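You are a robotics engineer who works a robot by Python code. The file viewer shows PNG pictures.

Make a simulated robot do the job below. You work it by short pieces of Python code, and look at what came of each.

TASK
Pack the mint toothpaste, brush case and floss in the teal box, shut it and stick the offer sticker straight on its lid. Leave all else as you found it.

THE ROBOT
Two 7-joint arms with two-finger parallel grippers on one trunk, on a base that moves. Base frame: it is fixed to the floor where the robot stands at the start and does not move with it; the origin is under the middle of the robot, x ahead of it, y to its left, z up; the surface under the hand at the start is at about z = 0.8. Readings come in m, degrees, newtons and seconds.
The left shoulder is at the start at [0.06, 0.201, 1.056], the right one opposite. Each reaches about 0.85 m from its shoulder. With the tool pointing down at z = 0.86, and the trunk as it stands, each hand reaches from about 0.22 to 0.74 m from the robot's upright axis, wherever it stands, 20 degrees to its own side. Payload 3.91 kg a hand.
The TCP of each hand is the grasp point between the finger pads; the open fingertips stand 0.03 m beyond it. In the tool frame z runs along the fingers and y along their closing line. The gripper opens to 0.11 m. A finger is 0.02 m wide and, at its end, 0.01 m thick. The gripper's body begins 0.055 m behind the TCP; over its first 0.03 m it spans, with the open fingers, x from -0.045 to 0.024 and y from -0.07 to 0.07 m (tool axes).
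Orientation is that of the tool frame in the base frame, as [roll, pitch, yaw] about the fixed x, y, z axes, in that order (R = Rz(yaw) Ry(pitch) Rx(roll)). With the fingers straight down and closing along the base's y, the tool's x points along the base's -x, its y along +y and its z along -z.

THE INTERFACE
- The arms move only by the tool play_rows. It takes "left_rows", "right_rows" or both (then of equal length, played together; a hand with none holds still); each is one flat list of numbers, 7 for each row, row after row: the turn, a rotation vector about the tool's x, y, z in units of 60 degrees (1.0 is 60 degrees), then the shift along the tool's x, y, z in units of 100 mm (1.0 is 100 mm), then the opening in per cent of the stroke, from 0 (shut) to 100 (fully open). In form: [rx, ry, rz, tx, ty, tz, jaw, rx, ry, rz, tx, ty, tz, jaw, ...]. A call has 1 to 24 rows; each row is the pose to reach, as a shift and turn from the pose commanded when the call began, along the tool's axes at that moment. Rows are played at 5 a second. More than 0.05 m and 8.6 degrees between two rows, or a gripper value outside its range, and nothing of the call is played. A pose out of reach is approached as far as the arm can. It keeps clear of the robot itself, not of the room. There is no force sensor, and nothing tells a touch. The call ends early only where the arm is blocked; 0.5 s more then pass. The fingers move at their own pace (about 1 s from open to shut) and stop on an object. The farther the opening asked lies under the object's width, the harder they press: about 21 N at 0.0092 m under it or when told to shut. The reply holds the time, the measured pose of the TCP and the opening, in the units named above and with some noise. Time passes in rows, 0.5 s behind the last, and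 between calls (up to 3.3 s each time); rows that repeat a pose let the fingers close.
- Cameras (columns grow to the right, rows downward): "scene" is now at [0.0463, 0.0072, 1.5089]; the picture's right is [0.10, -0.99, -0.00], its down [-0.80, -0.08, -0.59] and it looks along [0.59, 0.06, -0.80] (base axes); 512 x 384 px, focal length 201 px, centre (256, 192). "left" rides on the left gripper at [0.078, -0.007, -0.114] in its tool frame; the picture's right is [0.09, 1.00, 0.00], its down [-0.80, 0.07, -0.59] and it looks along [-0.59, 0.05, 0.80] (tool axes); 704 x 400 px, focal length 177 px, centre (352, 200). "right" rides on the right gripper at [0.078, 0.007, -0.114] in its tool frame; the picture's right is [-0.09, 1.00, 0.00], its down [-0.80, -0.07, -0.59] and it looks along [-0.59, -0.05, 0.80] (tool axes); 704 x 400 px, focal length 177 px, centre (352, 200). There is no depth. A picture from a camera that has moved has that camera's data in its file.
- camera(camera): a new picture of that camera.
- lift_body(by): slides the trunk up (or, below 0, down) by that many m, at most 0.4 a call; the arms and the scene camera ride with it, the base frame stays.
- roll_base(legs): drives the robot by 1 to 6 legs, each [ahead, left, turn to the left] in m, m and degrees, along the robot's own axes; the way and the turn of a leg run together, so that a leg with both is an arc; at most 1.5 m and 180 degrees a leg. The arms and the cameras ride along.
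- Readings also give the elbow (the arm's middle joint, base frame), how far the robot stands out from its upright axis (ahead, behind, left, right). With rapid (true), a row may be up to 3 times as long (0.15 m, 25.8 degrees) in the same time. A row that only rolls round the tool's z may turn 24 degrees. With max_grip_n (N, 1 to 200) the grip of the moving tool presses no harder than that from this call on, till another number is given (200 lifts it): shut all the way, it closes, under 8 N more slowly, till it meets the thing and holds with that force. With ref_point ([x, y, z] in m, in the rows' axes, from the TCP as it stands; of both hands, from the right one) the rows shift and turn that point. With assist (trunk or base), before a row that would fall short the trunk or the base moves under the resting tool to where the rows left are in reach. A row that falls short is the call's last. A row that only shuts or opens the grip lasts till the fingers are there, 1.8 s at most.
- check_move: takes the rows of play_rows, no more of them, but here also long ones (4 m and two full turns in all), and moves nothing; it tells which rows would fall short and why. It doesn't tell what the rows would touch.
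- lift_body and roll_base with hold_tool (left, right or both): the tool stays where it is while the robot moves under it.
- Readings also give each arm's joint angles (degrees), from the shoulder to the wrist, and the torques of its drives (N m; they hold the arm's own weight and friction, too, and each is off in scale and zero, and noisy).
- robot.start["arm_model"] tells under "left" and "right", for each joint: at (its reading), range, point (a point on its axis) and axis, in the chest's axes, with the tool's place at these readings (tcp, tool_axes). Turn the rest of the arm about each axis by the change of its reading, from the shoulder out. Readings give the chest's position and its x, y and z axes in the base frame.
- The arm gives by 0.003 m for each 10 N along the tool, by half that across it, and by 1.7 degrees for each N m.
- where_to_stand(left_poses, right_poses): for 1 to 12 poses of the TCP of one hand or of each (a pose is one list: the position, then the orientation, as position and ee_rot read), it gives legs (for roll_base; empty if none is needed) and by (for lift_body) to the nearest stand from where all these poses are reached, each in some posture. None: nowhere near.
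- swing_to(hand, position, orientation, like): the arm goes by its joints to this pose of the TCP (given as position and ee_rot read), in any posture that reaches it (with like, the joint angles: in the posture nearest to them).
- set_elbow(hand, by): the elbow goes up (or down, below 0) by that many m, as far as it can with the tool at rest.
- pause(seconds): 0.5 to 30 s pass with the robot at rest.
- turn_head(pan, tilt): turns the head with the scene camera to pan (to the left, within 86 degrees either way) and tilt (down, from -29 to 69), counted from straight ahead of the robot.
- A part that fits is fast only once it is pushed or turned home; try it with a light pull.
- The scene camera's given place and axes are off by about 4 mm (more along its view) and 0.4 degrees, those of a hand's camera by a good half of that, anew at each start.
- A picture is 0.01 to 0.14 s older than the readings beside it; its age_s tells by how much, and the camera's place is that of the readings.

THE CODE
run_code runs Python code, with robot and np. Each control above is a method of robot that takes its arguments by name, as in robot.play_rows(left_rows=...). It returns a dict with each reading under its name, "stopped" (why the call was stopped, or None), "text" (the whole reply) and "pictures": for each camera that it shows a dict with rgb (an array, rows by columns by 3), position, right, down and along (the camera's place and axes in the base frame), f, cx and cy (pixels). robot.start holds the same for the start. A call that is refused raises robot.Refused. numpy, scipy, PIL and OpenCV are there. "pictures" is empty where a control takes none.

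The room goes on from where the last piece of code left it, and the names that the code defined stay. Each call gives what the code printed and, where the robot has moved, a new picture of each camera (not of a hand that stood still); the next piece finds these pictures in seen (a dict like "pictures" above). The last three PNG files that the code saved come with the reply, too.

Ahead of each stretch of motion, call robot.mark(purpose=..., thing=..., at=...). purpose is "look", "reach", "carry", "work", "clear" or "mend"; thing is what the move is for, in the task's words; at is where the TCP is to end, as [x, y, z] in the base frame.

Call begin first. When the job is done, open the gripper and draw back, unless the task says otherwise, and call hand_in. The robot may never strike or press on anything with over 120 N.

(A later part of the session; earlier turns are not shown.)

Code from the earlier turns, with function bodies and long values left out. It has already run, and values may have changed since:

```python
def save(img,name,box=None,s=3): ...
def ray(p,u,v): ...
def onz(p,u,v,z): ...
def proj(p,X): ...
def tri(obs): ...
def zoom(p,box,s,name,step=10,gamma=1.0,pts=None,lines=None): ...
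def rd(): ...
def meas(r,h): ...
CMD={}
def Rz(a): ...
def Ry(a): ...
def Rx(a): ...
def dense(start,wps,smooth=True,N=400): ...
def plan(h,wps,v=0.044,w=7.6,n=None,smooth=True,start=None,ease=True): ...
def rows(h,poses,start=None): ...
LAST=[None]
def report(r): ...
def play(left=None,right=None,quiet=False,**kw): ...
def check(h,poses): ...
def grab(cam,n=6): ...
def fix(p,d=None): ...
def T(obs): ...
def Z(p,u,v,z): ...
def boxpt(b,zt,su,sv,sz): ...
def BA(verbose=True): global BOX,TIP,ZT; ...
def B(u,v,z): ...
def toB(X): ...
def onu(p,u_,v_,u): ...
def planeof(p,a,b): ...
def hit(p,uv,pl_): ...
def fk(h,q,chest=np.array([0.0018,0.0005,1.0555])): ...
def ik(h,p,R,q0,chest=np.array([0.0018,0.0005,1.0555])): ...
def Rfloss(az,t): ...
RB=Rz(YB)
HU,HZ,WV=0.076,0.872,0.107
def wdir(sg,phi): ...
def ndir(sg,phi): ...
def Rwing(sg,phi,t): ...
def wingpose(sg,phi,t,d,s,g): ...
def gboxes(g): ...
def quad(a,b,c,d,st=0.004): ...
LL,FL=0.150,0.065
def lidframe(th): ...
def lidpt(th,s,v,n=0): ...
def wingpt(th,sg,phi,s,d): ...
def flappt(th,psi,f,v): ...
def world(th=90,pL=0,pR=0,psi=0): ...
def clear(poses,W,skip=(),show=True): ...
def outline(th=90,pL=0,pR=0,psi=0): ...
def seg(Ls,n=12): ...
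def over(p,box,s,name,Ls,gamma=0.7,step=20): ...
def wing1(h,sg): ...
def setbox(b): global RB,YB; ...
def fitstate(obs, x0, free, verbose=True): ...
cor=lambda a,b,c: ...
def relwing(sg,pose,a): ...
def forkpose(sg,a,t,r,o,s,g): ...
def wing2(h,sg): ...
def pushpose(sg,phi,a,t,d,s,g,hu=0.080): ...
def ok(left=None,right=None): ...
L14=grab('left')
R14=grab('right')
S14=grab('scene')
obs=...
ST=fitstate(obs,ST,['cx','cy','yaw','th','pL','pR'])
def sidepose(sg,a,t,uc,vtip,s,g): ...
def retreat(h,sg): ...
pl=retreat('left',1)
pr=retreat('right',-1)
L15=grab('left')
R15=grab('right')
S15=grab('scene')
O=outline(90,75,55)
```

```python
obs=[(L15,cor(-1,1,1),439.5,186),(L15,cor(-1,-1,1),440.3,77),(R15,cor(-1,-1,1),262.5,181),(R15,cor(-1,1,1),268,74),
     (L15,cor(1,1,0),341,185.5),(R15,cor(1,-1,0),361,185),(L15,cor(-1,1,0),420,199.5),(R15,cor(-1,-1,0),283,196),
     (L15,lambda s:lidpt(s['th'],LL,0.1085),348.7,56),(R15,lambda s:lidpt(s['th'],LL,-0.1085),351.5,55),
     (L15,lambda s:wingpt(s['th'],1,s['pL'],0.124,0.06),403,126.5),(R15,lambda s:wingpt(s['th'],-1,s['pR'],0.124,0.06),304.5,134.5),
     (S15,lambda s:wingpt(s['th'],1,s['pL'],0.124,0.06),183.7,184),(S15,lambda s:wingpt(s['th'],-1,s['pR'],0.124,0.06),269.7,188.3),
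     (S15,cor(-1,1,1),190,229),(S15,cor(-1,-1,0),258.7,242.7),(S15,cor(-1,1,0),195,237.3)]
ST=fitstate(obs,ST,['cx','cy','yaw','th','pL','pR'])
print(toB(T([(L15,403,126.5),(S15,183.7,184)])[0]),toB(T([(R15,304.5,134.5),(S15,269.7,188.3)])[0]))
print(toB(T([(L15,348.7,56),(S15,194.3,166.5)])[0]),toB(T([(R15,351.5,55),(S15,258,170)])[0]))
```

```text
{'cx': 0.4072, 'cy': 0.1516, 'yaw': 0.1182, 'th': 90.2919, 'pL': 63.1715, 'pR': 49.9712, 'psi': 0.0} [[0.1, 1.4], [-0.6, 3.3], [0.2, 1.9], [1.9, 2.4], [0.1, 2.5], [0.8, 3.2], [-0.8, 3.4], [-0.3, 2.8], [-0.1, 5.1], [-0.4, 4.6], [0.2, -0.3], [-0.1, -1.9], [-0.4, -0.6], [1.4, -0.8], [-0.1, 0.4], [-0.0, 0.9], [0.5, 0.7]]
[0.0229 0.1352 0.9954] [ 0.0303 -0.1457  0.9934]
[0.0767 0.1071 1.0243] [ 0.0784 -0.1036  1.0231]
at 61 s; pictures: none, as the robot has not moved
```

```python
def adv(h,sg,t_):
    a=plan(h,[sidepose(sg,0,t_,0.065,0.152,0.09,0.036)],v=0.02,w=6,n=5,ease=False)
    b=plan(h,[sidepose(sg,0,t_,0.065,0.064,0.09,0.036)],start=a[-1],v=0.012,n=9)
    return a+b
pl=adv('left',1,28);pr=adv('right',-1,16)
W=world(90,63,50);clear(pl[:5],W);clear(pr[:5],W)
del W['wingL'],W['wingR'];clear(pl,W);clear(pr,W)
if ok(pl,pr):
    robot.mark(purpose='work',thing='teal box, wing creases',at=pl[-1][0].tolist())
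    r=play(pl,pr)
    L16=grab('left');R16=grab('right');S16=grab('scene')
    O=outline(90,150,150)
    over(L16,(250,0,520,230),4,'a.png',O);over(R16,(190,0,460,230),4,'b.png',O);over(S16,(160,135,300,250),8,'c.png',O,step=5)
```

```text
{'lid': (0.0394, 'tip-', 4), 'flap': (0.07, 'tip-', 4), 'wingL': (0.0169, 'tip+', 4), 'wingR': (0.2559, 'tip-', 4), 'walls': (0.0913, 'tip+', 4), 'sheet': (0.1134, 'body', 4)}
{'lid': (0.0414, 'tip+', 4), 'flap': (0.0708, 'tip+', 4), 'wingL': (0.2578, 'tip+', 4), 'wingR': (0.0064, 'tip-', 4), 'walls': (0.0897, 'tip-', 4), 'sheet': (0.1764, 'tip+', 4)}
{'lid': (0.007, 'fin-', 13), 'flap': (0.027, 'fin-', 13), 'walls': (0.0812, 'tip+', 8), 'sheet': (0.1134, 'body', 4)}
{'lid': (0.007, 'fin+', 13), 'flap': (0.0384, 'fin+', 13), 'walls': (0.0804, 'tip-', 8), 'sheet': (0.1438, 'body', 13)}
every row is in reach
left [0.472  0.2525 0.9772] err mm [-0.1 10.3  1.1] deg [-1.2  0.   1.1] open 0.0359 q [-115.3, -53.1, -117.8, 87.8, -2.9, 70.1, 80.2] tau [-13.16, 9.8, 9.01, 6.44, 1.37, 0.59, -0.21]
right [0.4741 0.05   0.9695] err mm [ 1.7 -8.9 -0.8] deg [-0.4  0.2 -1.2] open 0.0363 q [41.9, 91.7, 83.1, 101.0, 125.0, -40.3, -49.6] tau [-15.78, -9.18, 5.08, 5.9, 1.07, 1.37, -0.07]
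t 64.2 stopped None chest [0.0009, -0.0, 1.0567]
at 64 s; pictures: scene, right, left, a.png, b.png, c.png
```

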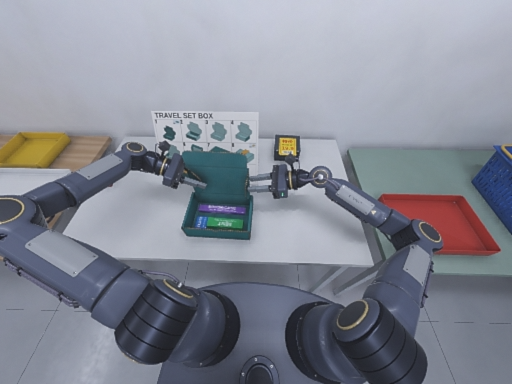

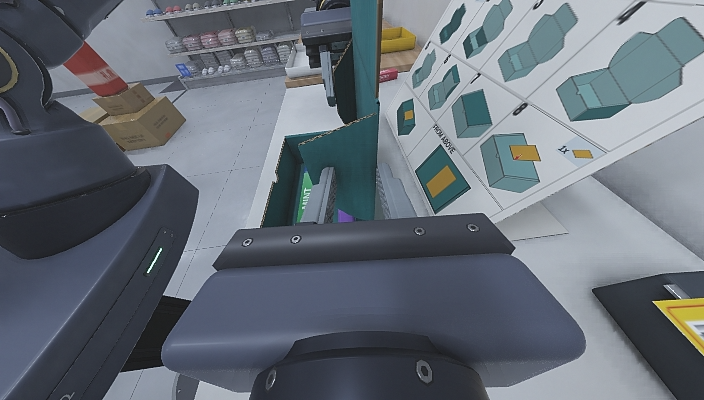

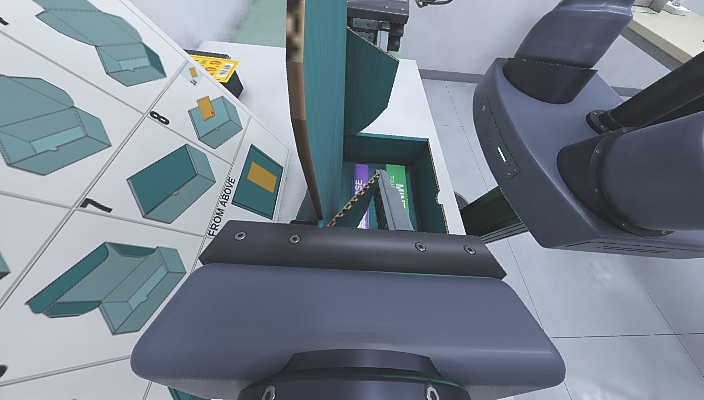

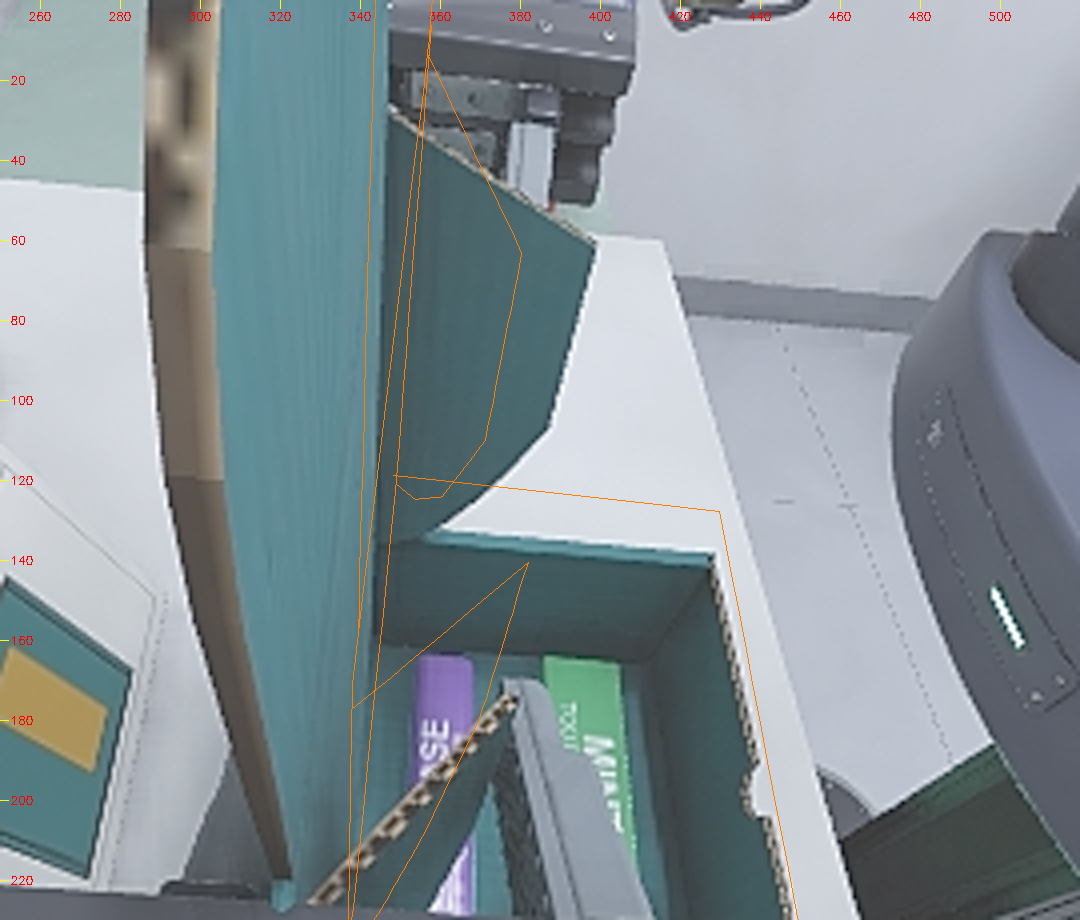

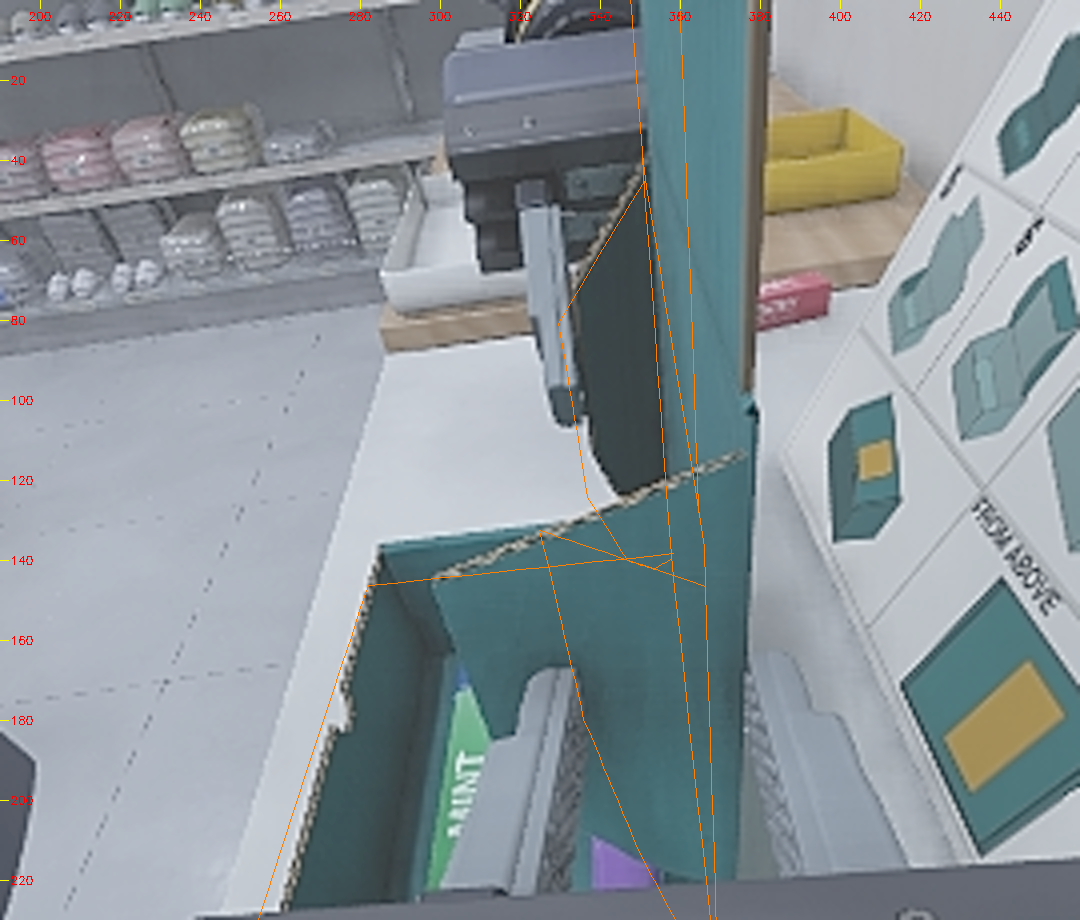

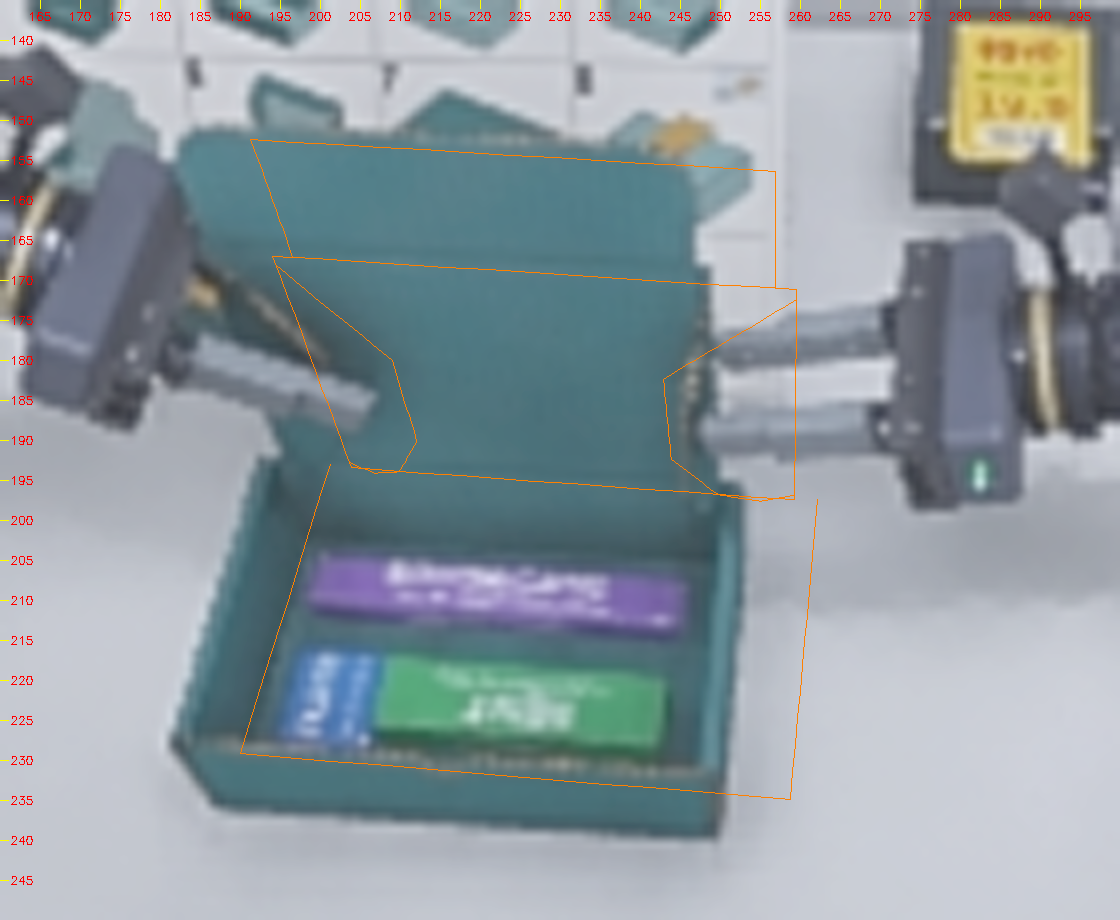

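```python
obs=[(L16,cor(-1,-1,1),429,138),(R16,cor(-1,1,1),284.5,136),
     (L16,lambda s:B(0.0745,-0.111,0.803),343.5,160),
     (L16,lambda s:lidpt(s['th'],LL,0.1085),321,224),(R16,lambda s:lidpt(s['th'],LL,-0.1085),377.5,100),
     (L16,lambda s:wingpt(s['th'],1,s['pL'],0.124,0.06),379,173),(R16,lambda s:wingpt(s['th'],-1,s['pR'],0.124,0.06),298,145),
     (L16,lambda s:wingpt(s['th'],-1,s['pR'],0.124,0.06),399,61),
     (S16,cor(-1,1,1),181.2,228),(S16,cor(-1,-1,0),249.7,240),(S16,cor(-1,1,0),186.7,236),(S16,cor(-1,-1,1),250.5,231.8)]
ST.update(cy=0.185,pL=150,pR=100)
ST=fitstate(obs,ST,['cx','cy','yaw','th','pL','pR'])
for h,sg in (('left',1),('right',-1)):
    p,R=meas(LAST[0],h);print(h,'rear pad tip',toB(p+R.apply([0,-sg*0.018,0.03])),'front pad tip',toB(p+R.apply([0,sg*0.018,0.03])),'palm',toB(p+R.apply([0.02,0,-0.055])))
print(toB(lidpt(ST['th'],0.09,0)))
O=outline(ST['th'],ST['pL'],ST['pR'])
over(L16,(250,0,520,230),4,'a.png',O);over(R16,(190,0,460,230),4,'b.png',O)
```

```text
{'cx': 0.4112, 'cy': 0.183, 'yaw': 1.3418, 'th': 90.9637, 'pL': 148.0376, 'pR': 99.8057, 'psi': 0.0} [[-1.2, 2.1], [2.1, 4.3], [-0.4, 0.1], [-0.1, 3.6], [-1.7, 4.0], [-0.5, 1.2], [-0.0, -3.3], [0.2, -1.9], [1.4, 0.1], [2.9, 1.6], [2.4, 1.4], [-0.6, 1.3]]
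left rear pad tip [0.0803 0.0413 0.9637] front pad tip [0.0443 0.0413 0.9637] palm [0.0625 0.1082 1.0198]
right rear pad tip [ 0.0789 -0.1064  0.961 ] front pad tip [ 0.043  -0.1049  0.9611] palm [ 0.0578 -0.1815  1.0042]
[ 0.0775 -0.      0.962 ]
at 64 s; pictures: a.png, b.png
```

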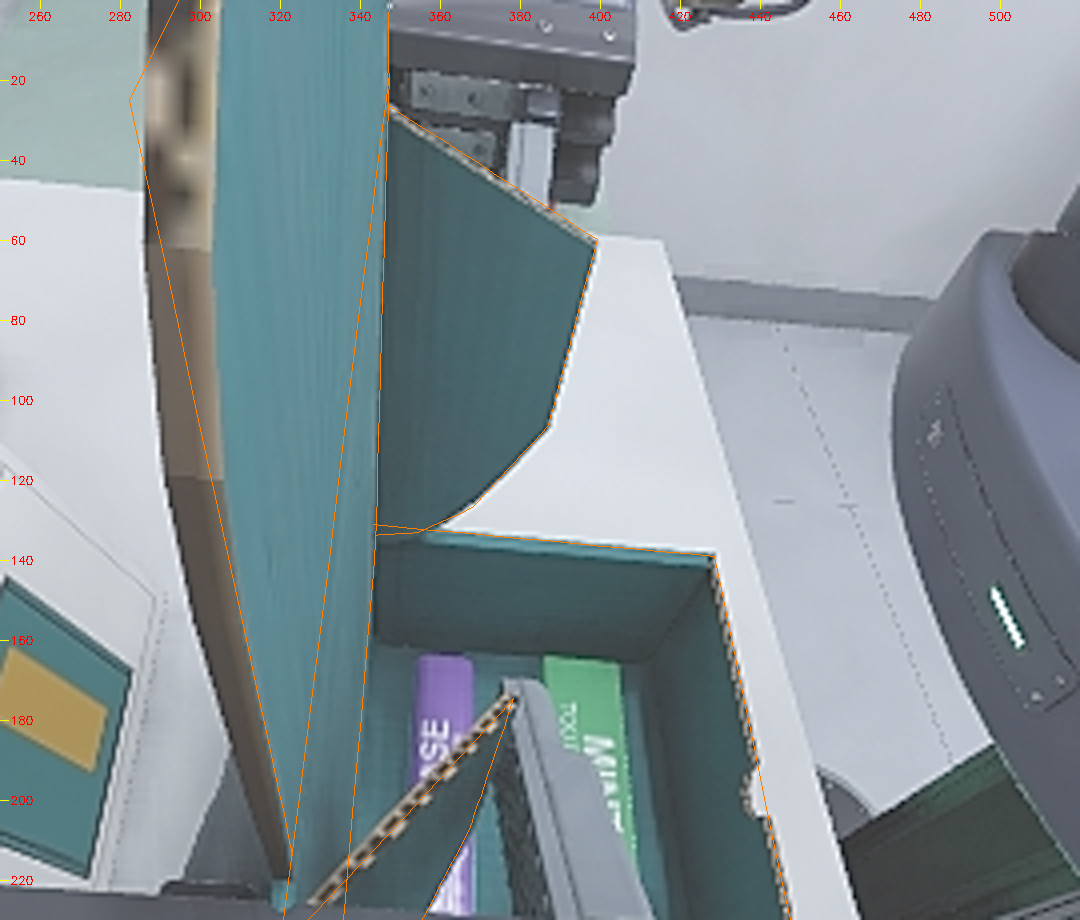

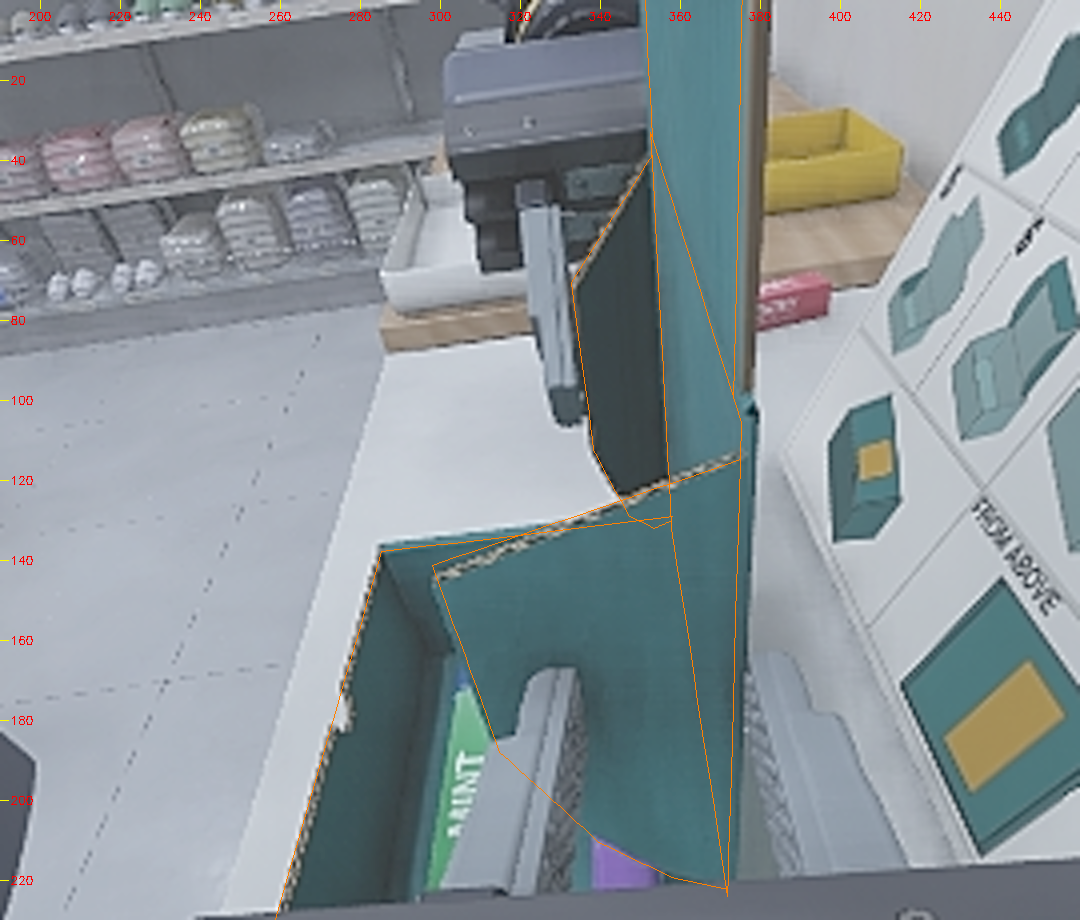

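```python
pL,RLs,_=CMD['left'];pR,RRs,_=CMD['right']
robot.mark(purpose='mend',thing='teal box, wing creases',at=(pR+[0,-0.028,0]).tolist())
pr=plan('right',[(pR+[0.0,-0.028,0],RRs,0.036)],n=3)
pl=plan('left',[(pL+[0.0,0.004,0],RLs,0.036)],n=3)
pl+=plan('left',[(pL+[0.0125,0.004,0],RLs,0.0)],start=pl[-1],n=5,ease=False)
pl+=[pl[-1]]*2
r=play(pl,pr,max_grip_n=10)
L17=grab('left');R17=grab('right');S17=grab('scene')
```

```text
left [0.4842 0.2472 0.9765] err mm [-0.4  1.   0.4] deg [-0.2 -0.2 -0.2] open 0.0111 q [-118.4, -53.9, -118.6, 85.3, -4.1, 70.9, 80.9] tau [-4.03, 12.53, 5.31, -0.9, 0.42, 0.49, 0.03]
right [0.4729 0.0319 0.9715] err mm [0.5 1.  1.2] deg [-0.3  0.1  0.1] open 0.0363 q [44.5, 91.9, 84.6, 101.2, 126.7, -43.8, -52.1] tau [-5.79, -13.55, 7.43, 1.61, 0.66, 0.99, 0.09]
t 66.6 stopped None chest [0.0013, -0.0, 1.0566]
at 67 s; pictures: scene, right, left
```

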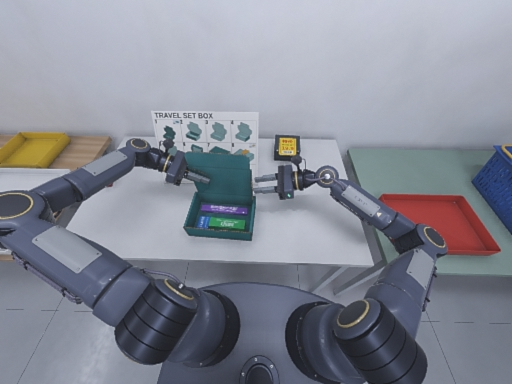

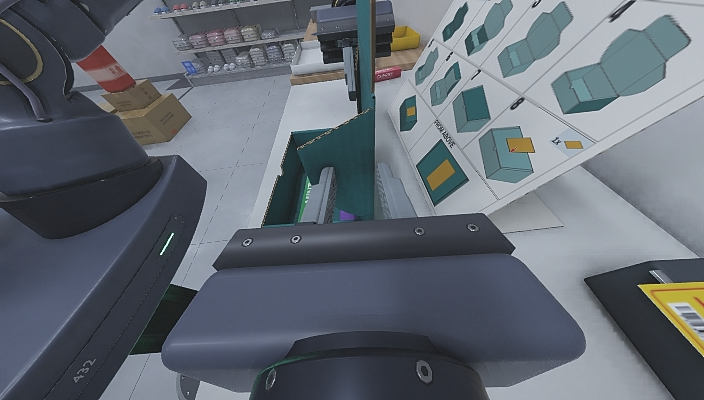

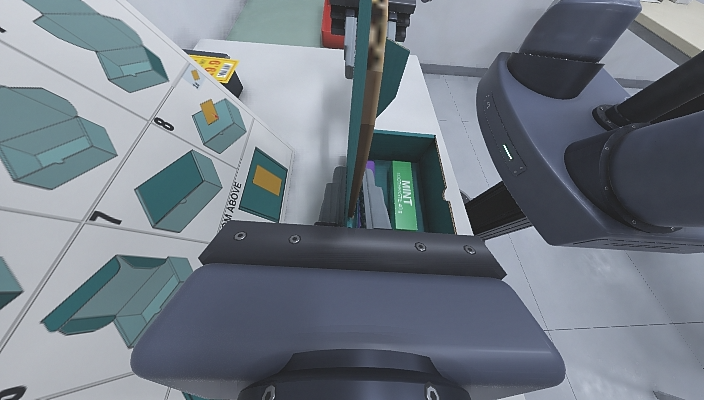

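```python
zoom(R17,(270,60,430,230),6,'a.png',gamma=0.7);zoom(L17,(300,0,470,230),5,'b.png',gamma=0.7);zoom(S17,(160,135,300,250),8,'c.png',gamma=0.7,step=5)
```

```text
at 67 s; pictures: a.png, b.png, c.png
```

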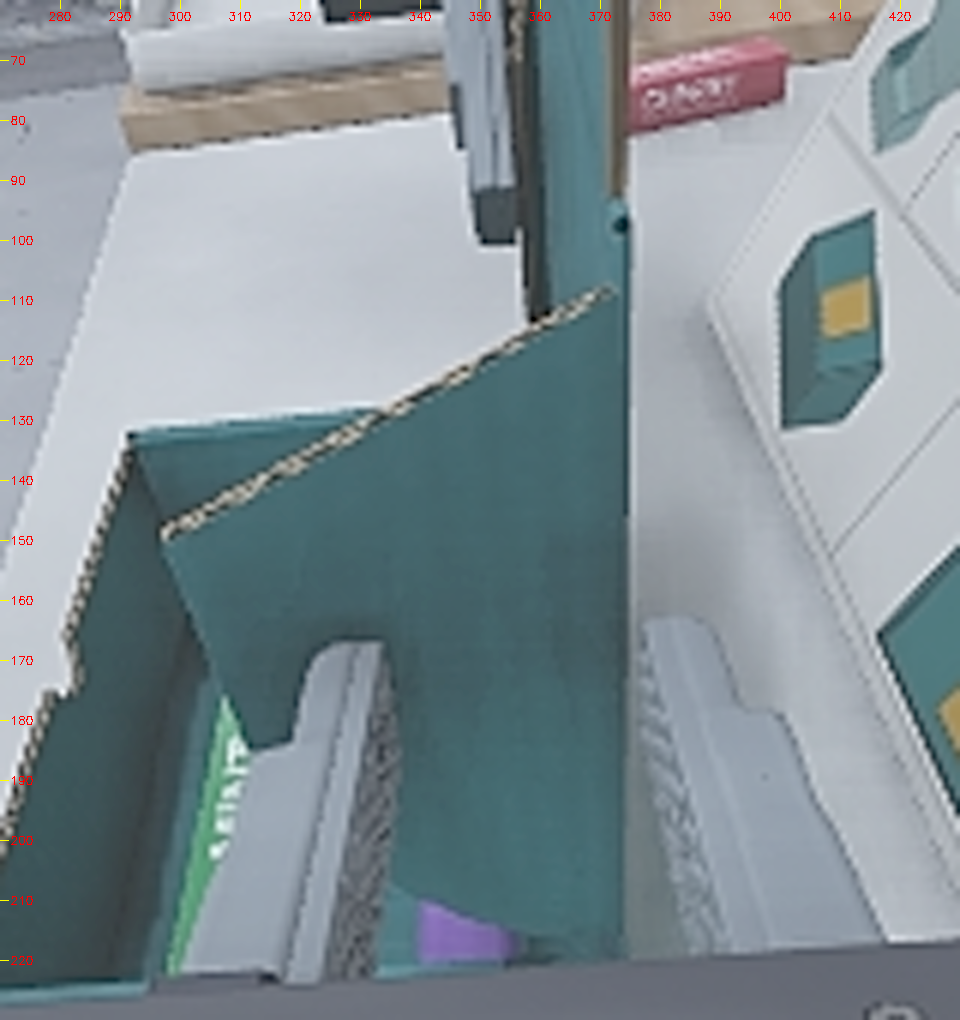

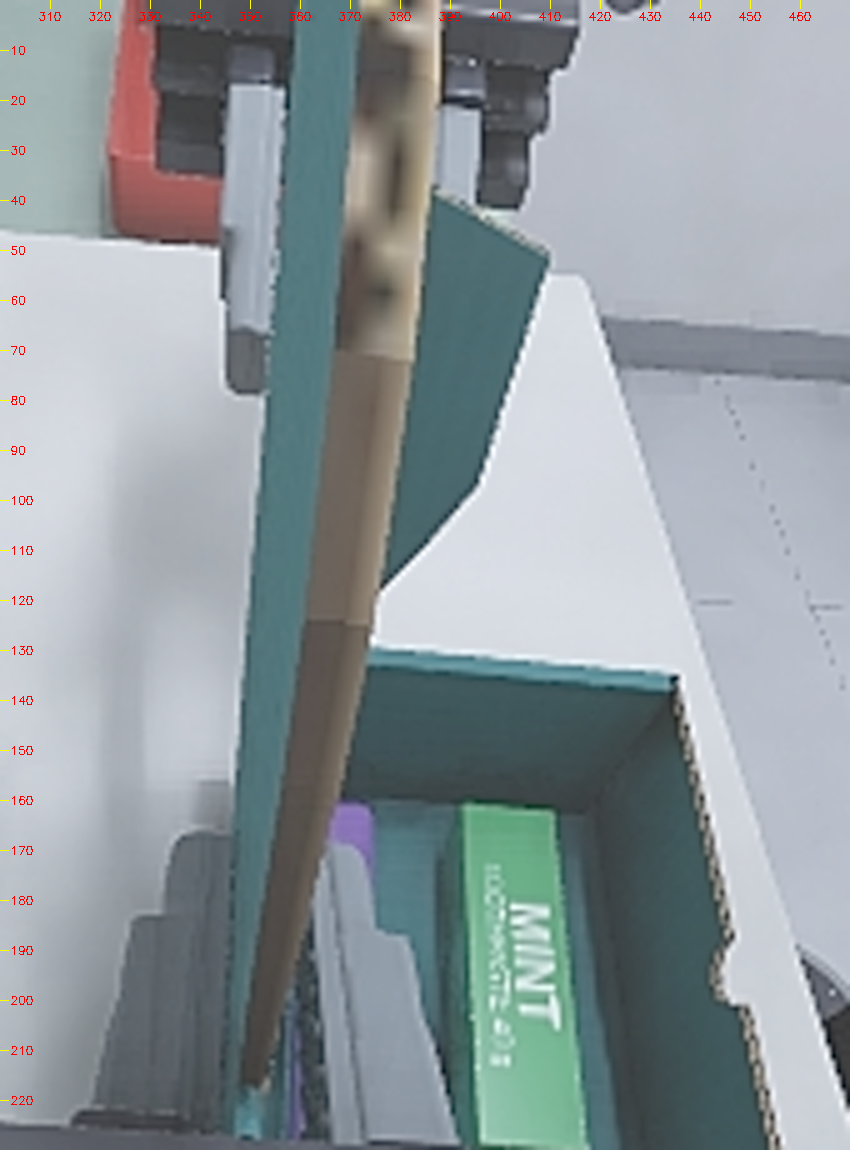

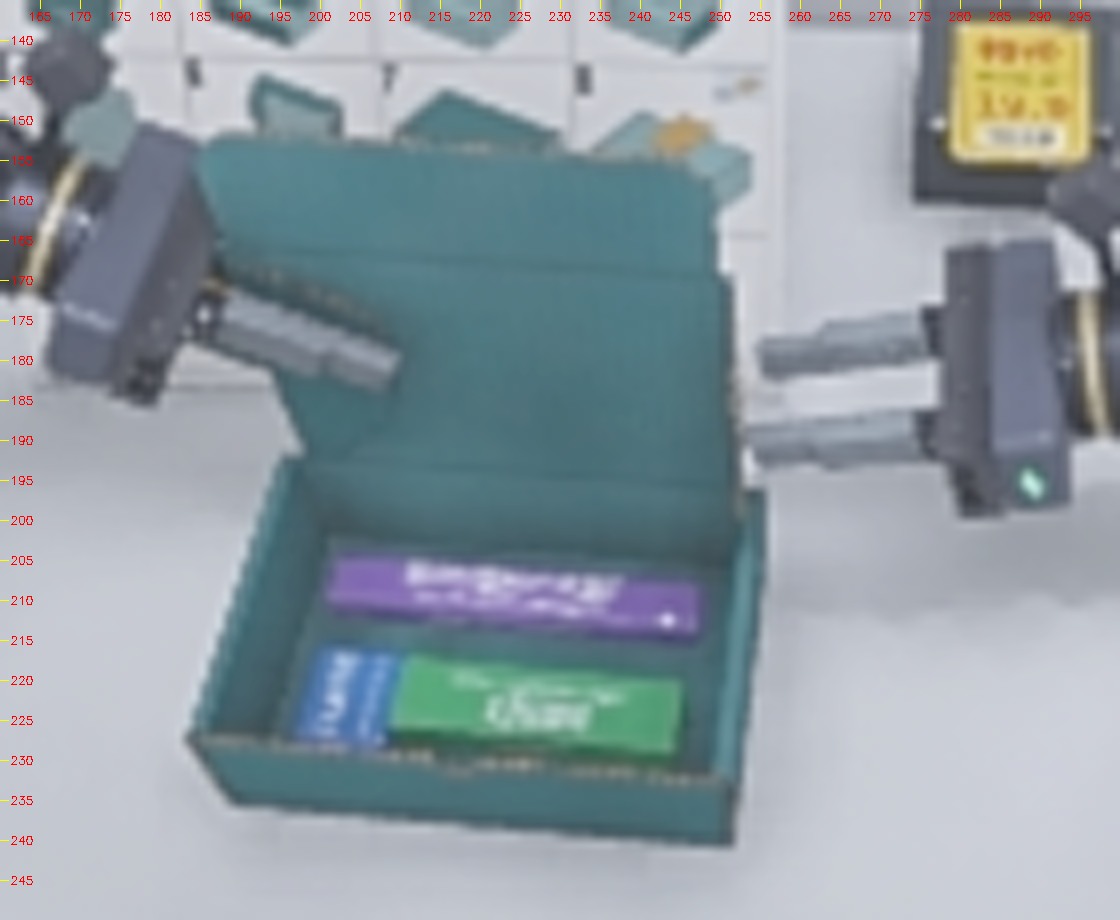

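```python
obs=[(L17,cor(-1,-1,1),435.5,135),(R17,cor(-1,1,1),291.5,132),
     (R17,lambda s:lidpt(s['th'],LL,-0.1085),373,95),
     (R17,lambda s:wingpt(s['th'],-1,s['pR'],0.124,0.06),297,149),
     (L17,lambda s:wingpt(s['th'],-1,s['pR'],0.124,0.06),410,52),(L17,lambda s:lidpt(s['th'],LL,0.1085),350,220),
     (S17,cor(-1,1,1),183.3,227.3),(S17,cor(-1,-1,0),251.7,240.7),(S17,cor(-1,1,0),188.7,235.5),(S17,cor(-1,-1,1),252.5,232.5)]
ST=fitstate(obs,ST,['cx','cy','yaw','th','pR'])
for h,sg in (('left',1),('right',-1)):
    p,R=meas(LAST[0],h);g=LAST[0][h+'_opening'];print(h,'rear pad tip',toB(p+R.apply([0,-sg*g/2,0.03])),'front pad tip',toB(p+R.apply([0,sg*g/2,0.03])))
pL,RLs,_=CMD['left'];pR,RRs,_=CMD['right']
tipv=toB(pR+RRs.apply([0,0,0.03]))[1];rel=-0.052-tipv;print('relative advance',rel)
a=[pR+[0.005,0,0],RRs,0.046]
pr=[a,a]+plan('right',[(a[0]+[0,0.014,0],RRs,0.046)],start=a,n=2,ease=False)
b=pr[-1]
pr+=plan('right',[(b[0]+[-0.004,rel-0.014-0.022,0],RRs,0.036)],start=b,n=7)
pl=[CMD['left']]*4+plan('left',[(pL+[0,-0.022,0],RLs,0)],n=7)
if ok(pl,pr):
    robot.mark(purpose='mend',thing='teal box, right wing crease',at=pr[-1][0].tolist())
    r=play(pl,pr)
    L18=grab('left');R18=grab('right');S18=grab('scene')
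    zoom(R18,(270,60,430,230),6,'a.png',gamma=0.7)
```

```text
{'cx': 0.4127, 'cy': 0.1762, 'yaw': 0.1645, 'th': 89.6391, 'pL': 148.0376, 'pR': 84.9694, 'psi': 0.0} [[-1.5, 1.9], [1.8, 0.9], [-0.4, 2.7], [0.2, -3.7], [0.2, -3.1], [0.6, 5.1], [0.6, -0.2], [1.3, 1.0], [1.4, 0.6], [-1.8, 0.8]]
left rear pad tip [0.0772 0.0443 0.9625] front pad tip [0.0661 0.0443 0.9625]
right rear pad tip [ 0.0779 -0.1156  0.963 ] front pad tip [ 0.0416 -0.1156  0.9631]
relative advance 0.06460278589537971
every row is in reach
left [0.4841 0.2233 0.977 ] err mm [-0.5 -0.9  0.9] deg [-0.2  0.  -0.2] open 0.0108 q [-119.9, -53.9, -118.5, 87.9, -4.0, 67.5, 82.4] tau [-3.92, 12.77, 4.95, -1.31, 0.22, 0.31, 0.02]
right [0.4729 0.0737 0.9685] err mm [-0.5  0.2 -1.8] deg [-0.1 -0.1  0.1] open 0.0366 q [38.3, 92.6, 82.3, 99.6, 124.1, -39.0, -49.1] tau [-4.96, -13.9, 7.87, 1.13, 0.49, 1.12, 0.06]
t 69.8 stopped None chest [0.0013, 0.0002, 1.0566]
at 70 s; pictures: scene, right, left, a.png
```

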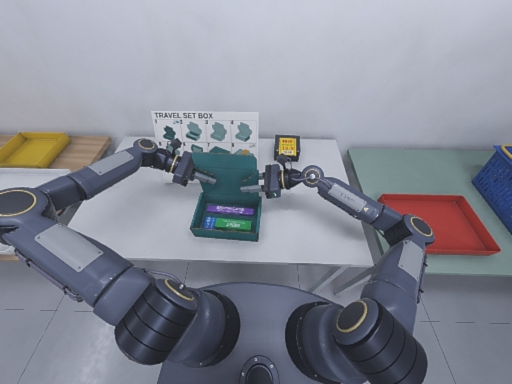

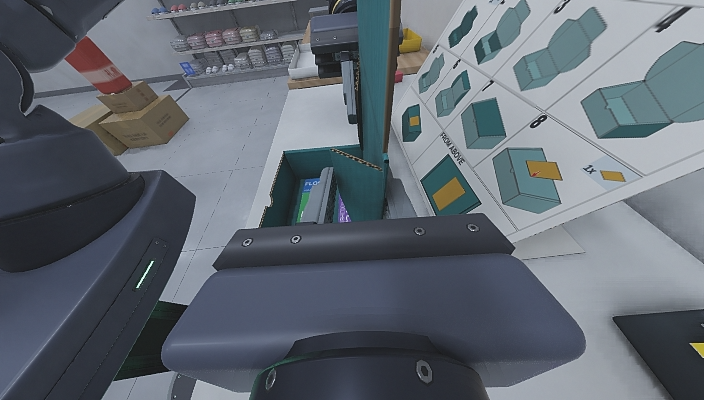

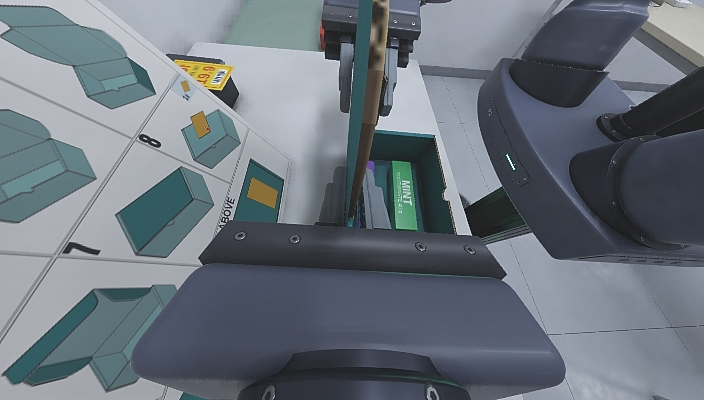

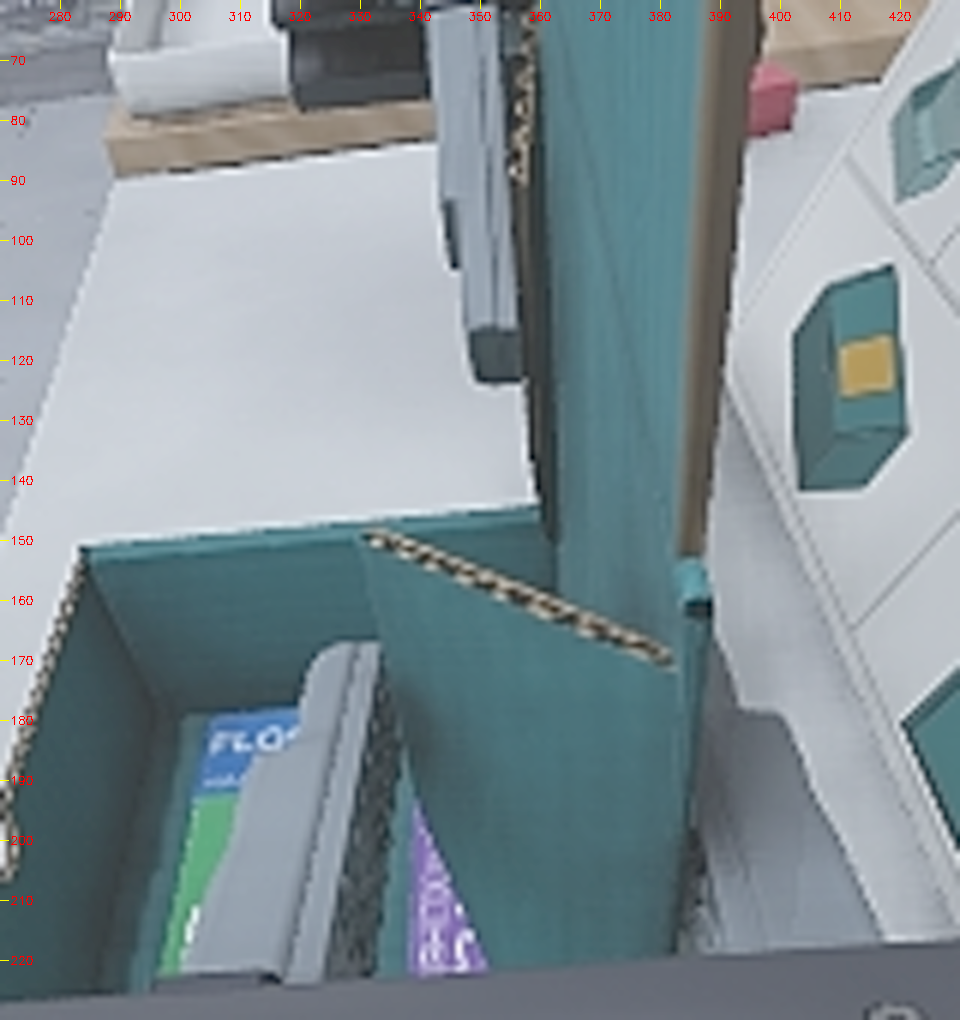

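```python
pR,RRs,_=CMD['right']
robot.mark(purpose='work',thing='teal box, right wing crease',at=(pR+[0.0112,0,0]).tolist())
pr=plan('right',[(pR+[0.0112,0,0],RRs,0.0)],n=5,ease=False);pr+=[pr[-1]]*2
r=play(None,pr,max_grip_n=12)
L19=grab('left');R19=grab('right');S19=grab('scene')
zoom(R19,(250,60,430,230),6,'a.png',gamma=0.7);zoom(L19,(300,0,470,230),5,'b.png',gamma=0.7);zoom(S19,(160,135,300,250),8,'c.png',gamma=0.7,step=5)
```

```text
left [0.4839 0.222  0.9764] err mm [-0.7 -2.2  0.3] deg [-0.1  0.1 -0.4] open 0.0108 q [-119.9, -53.8, -118.5, 88.0, -4.0, 67.5, 82.4] tau [-3.09, 12.89, 4.86, -1.85, 0.13, 0.16, 0.03]
right [0.4843 0.0751 0.9689] err mm [-0.3  1.6 -1.4] deg [ 0.1 -0.1  0.3] open 0.0103 q [37.4, 93.4, 83.2, 96.8, 124.9, -40.8, -50.8] tau [-5.1, -14.31, 8.04, 1.63, 0.57, 1.12, 0.1]
t 72.7 stopped None chest [0.0014, -0.0, 1.0566]
at 73 s; pictures: scene, right, a.png, b.png, c.png
```

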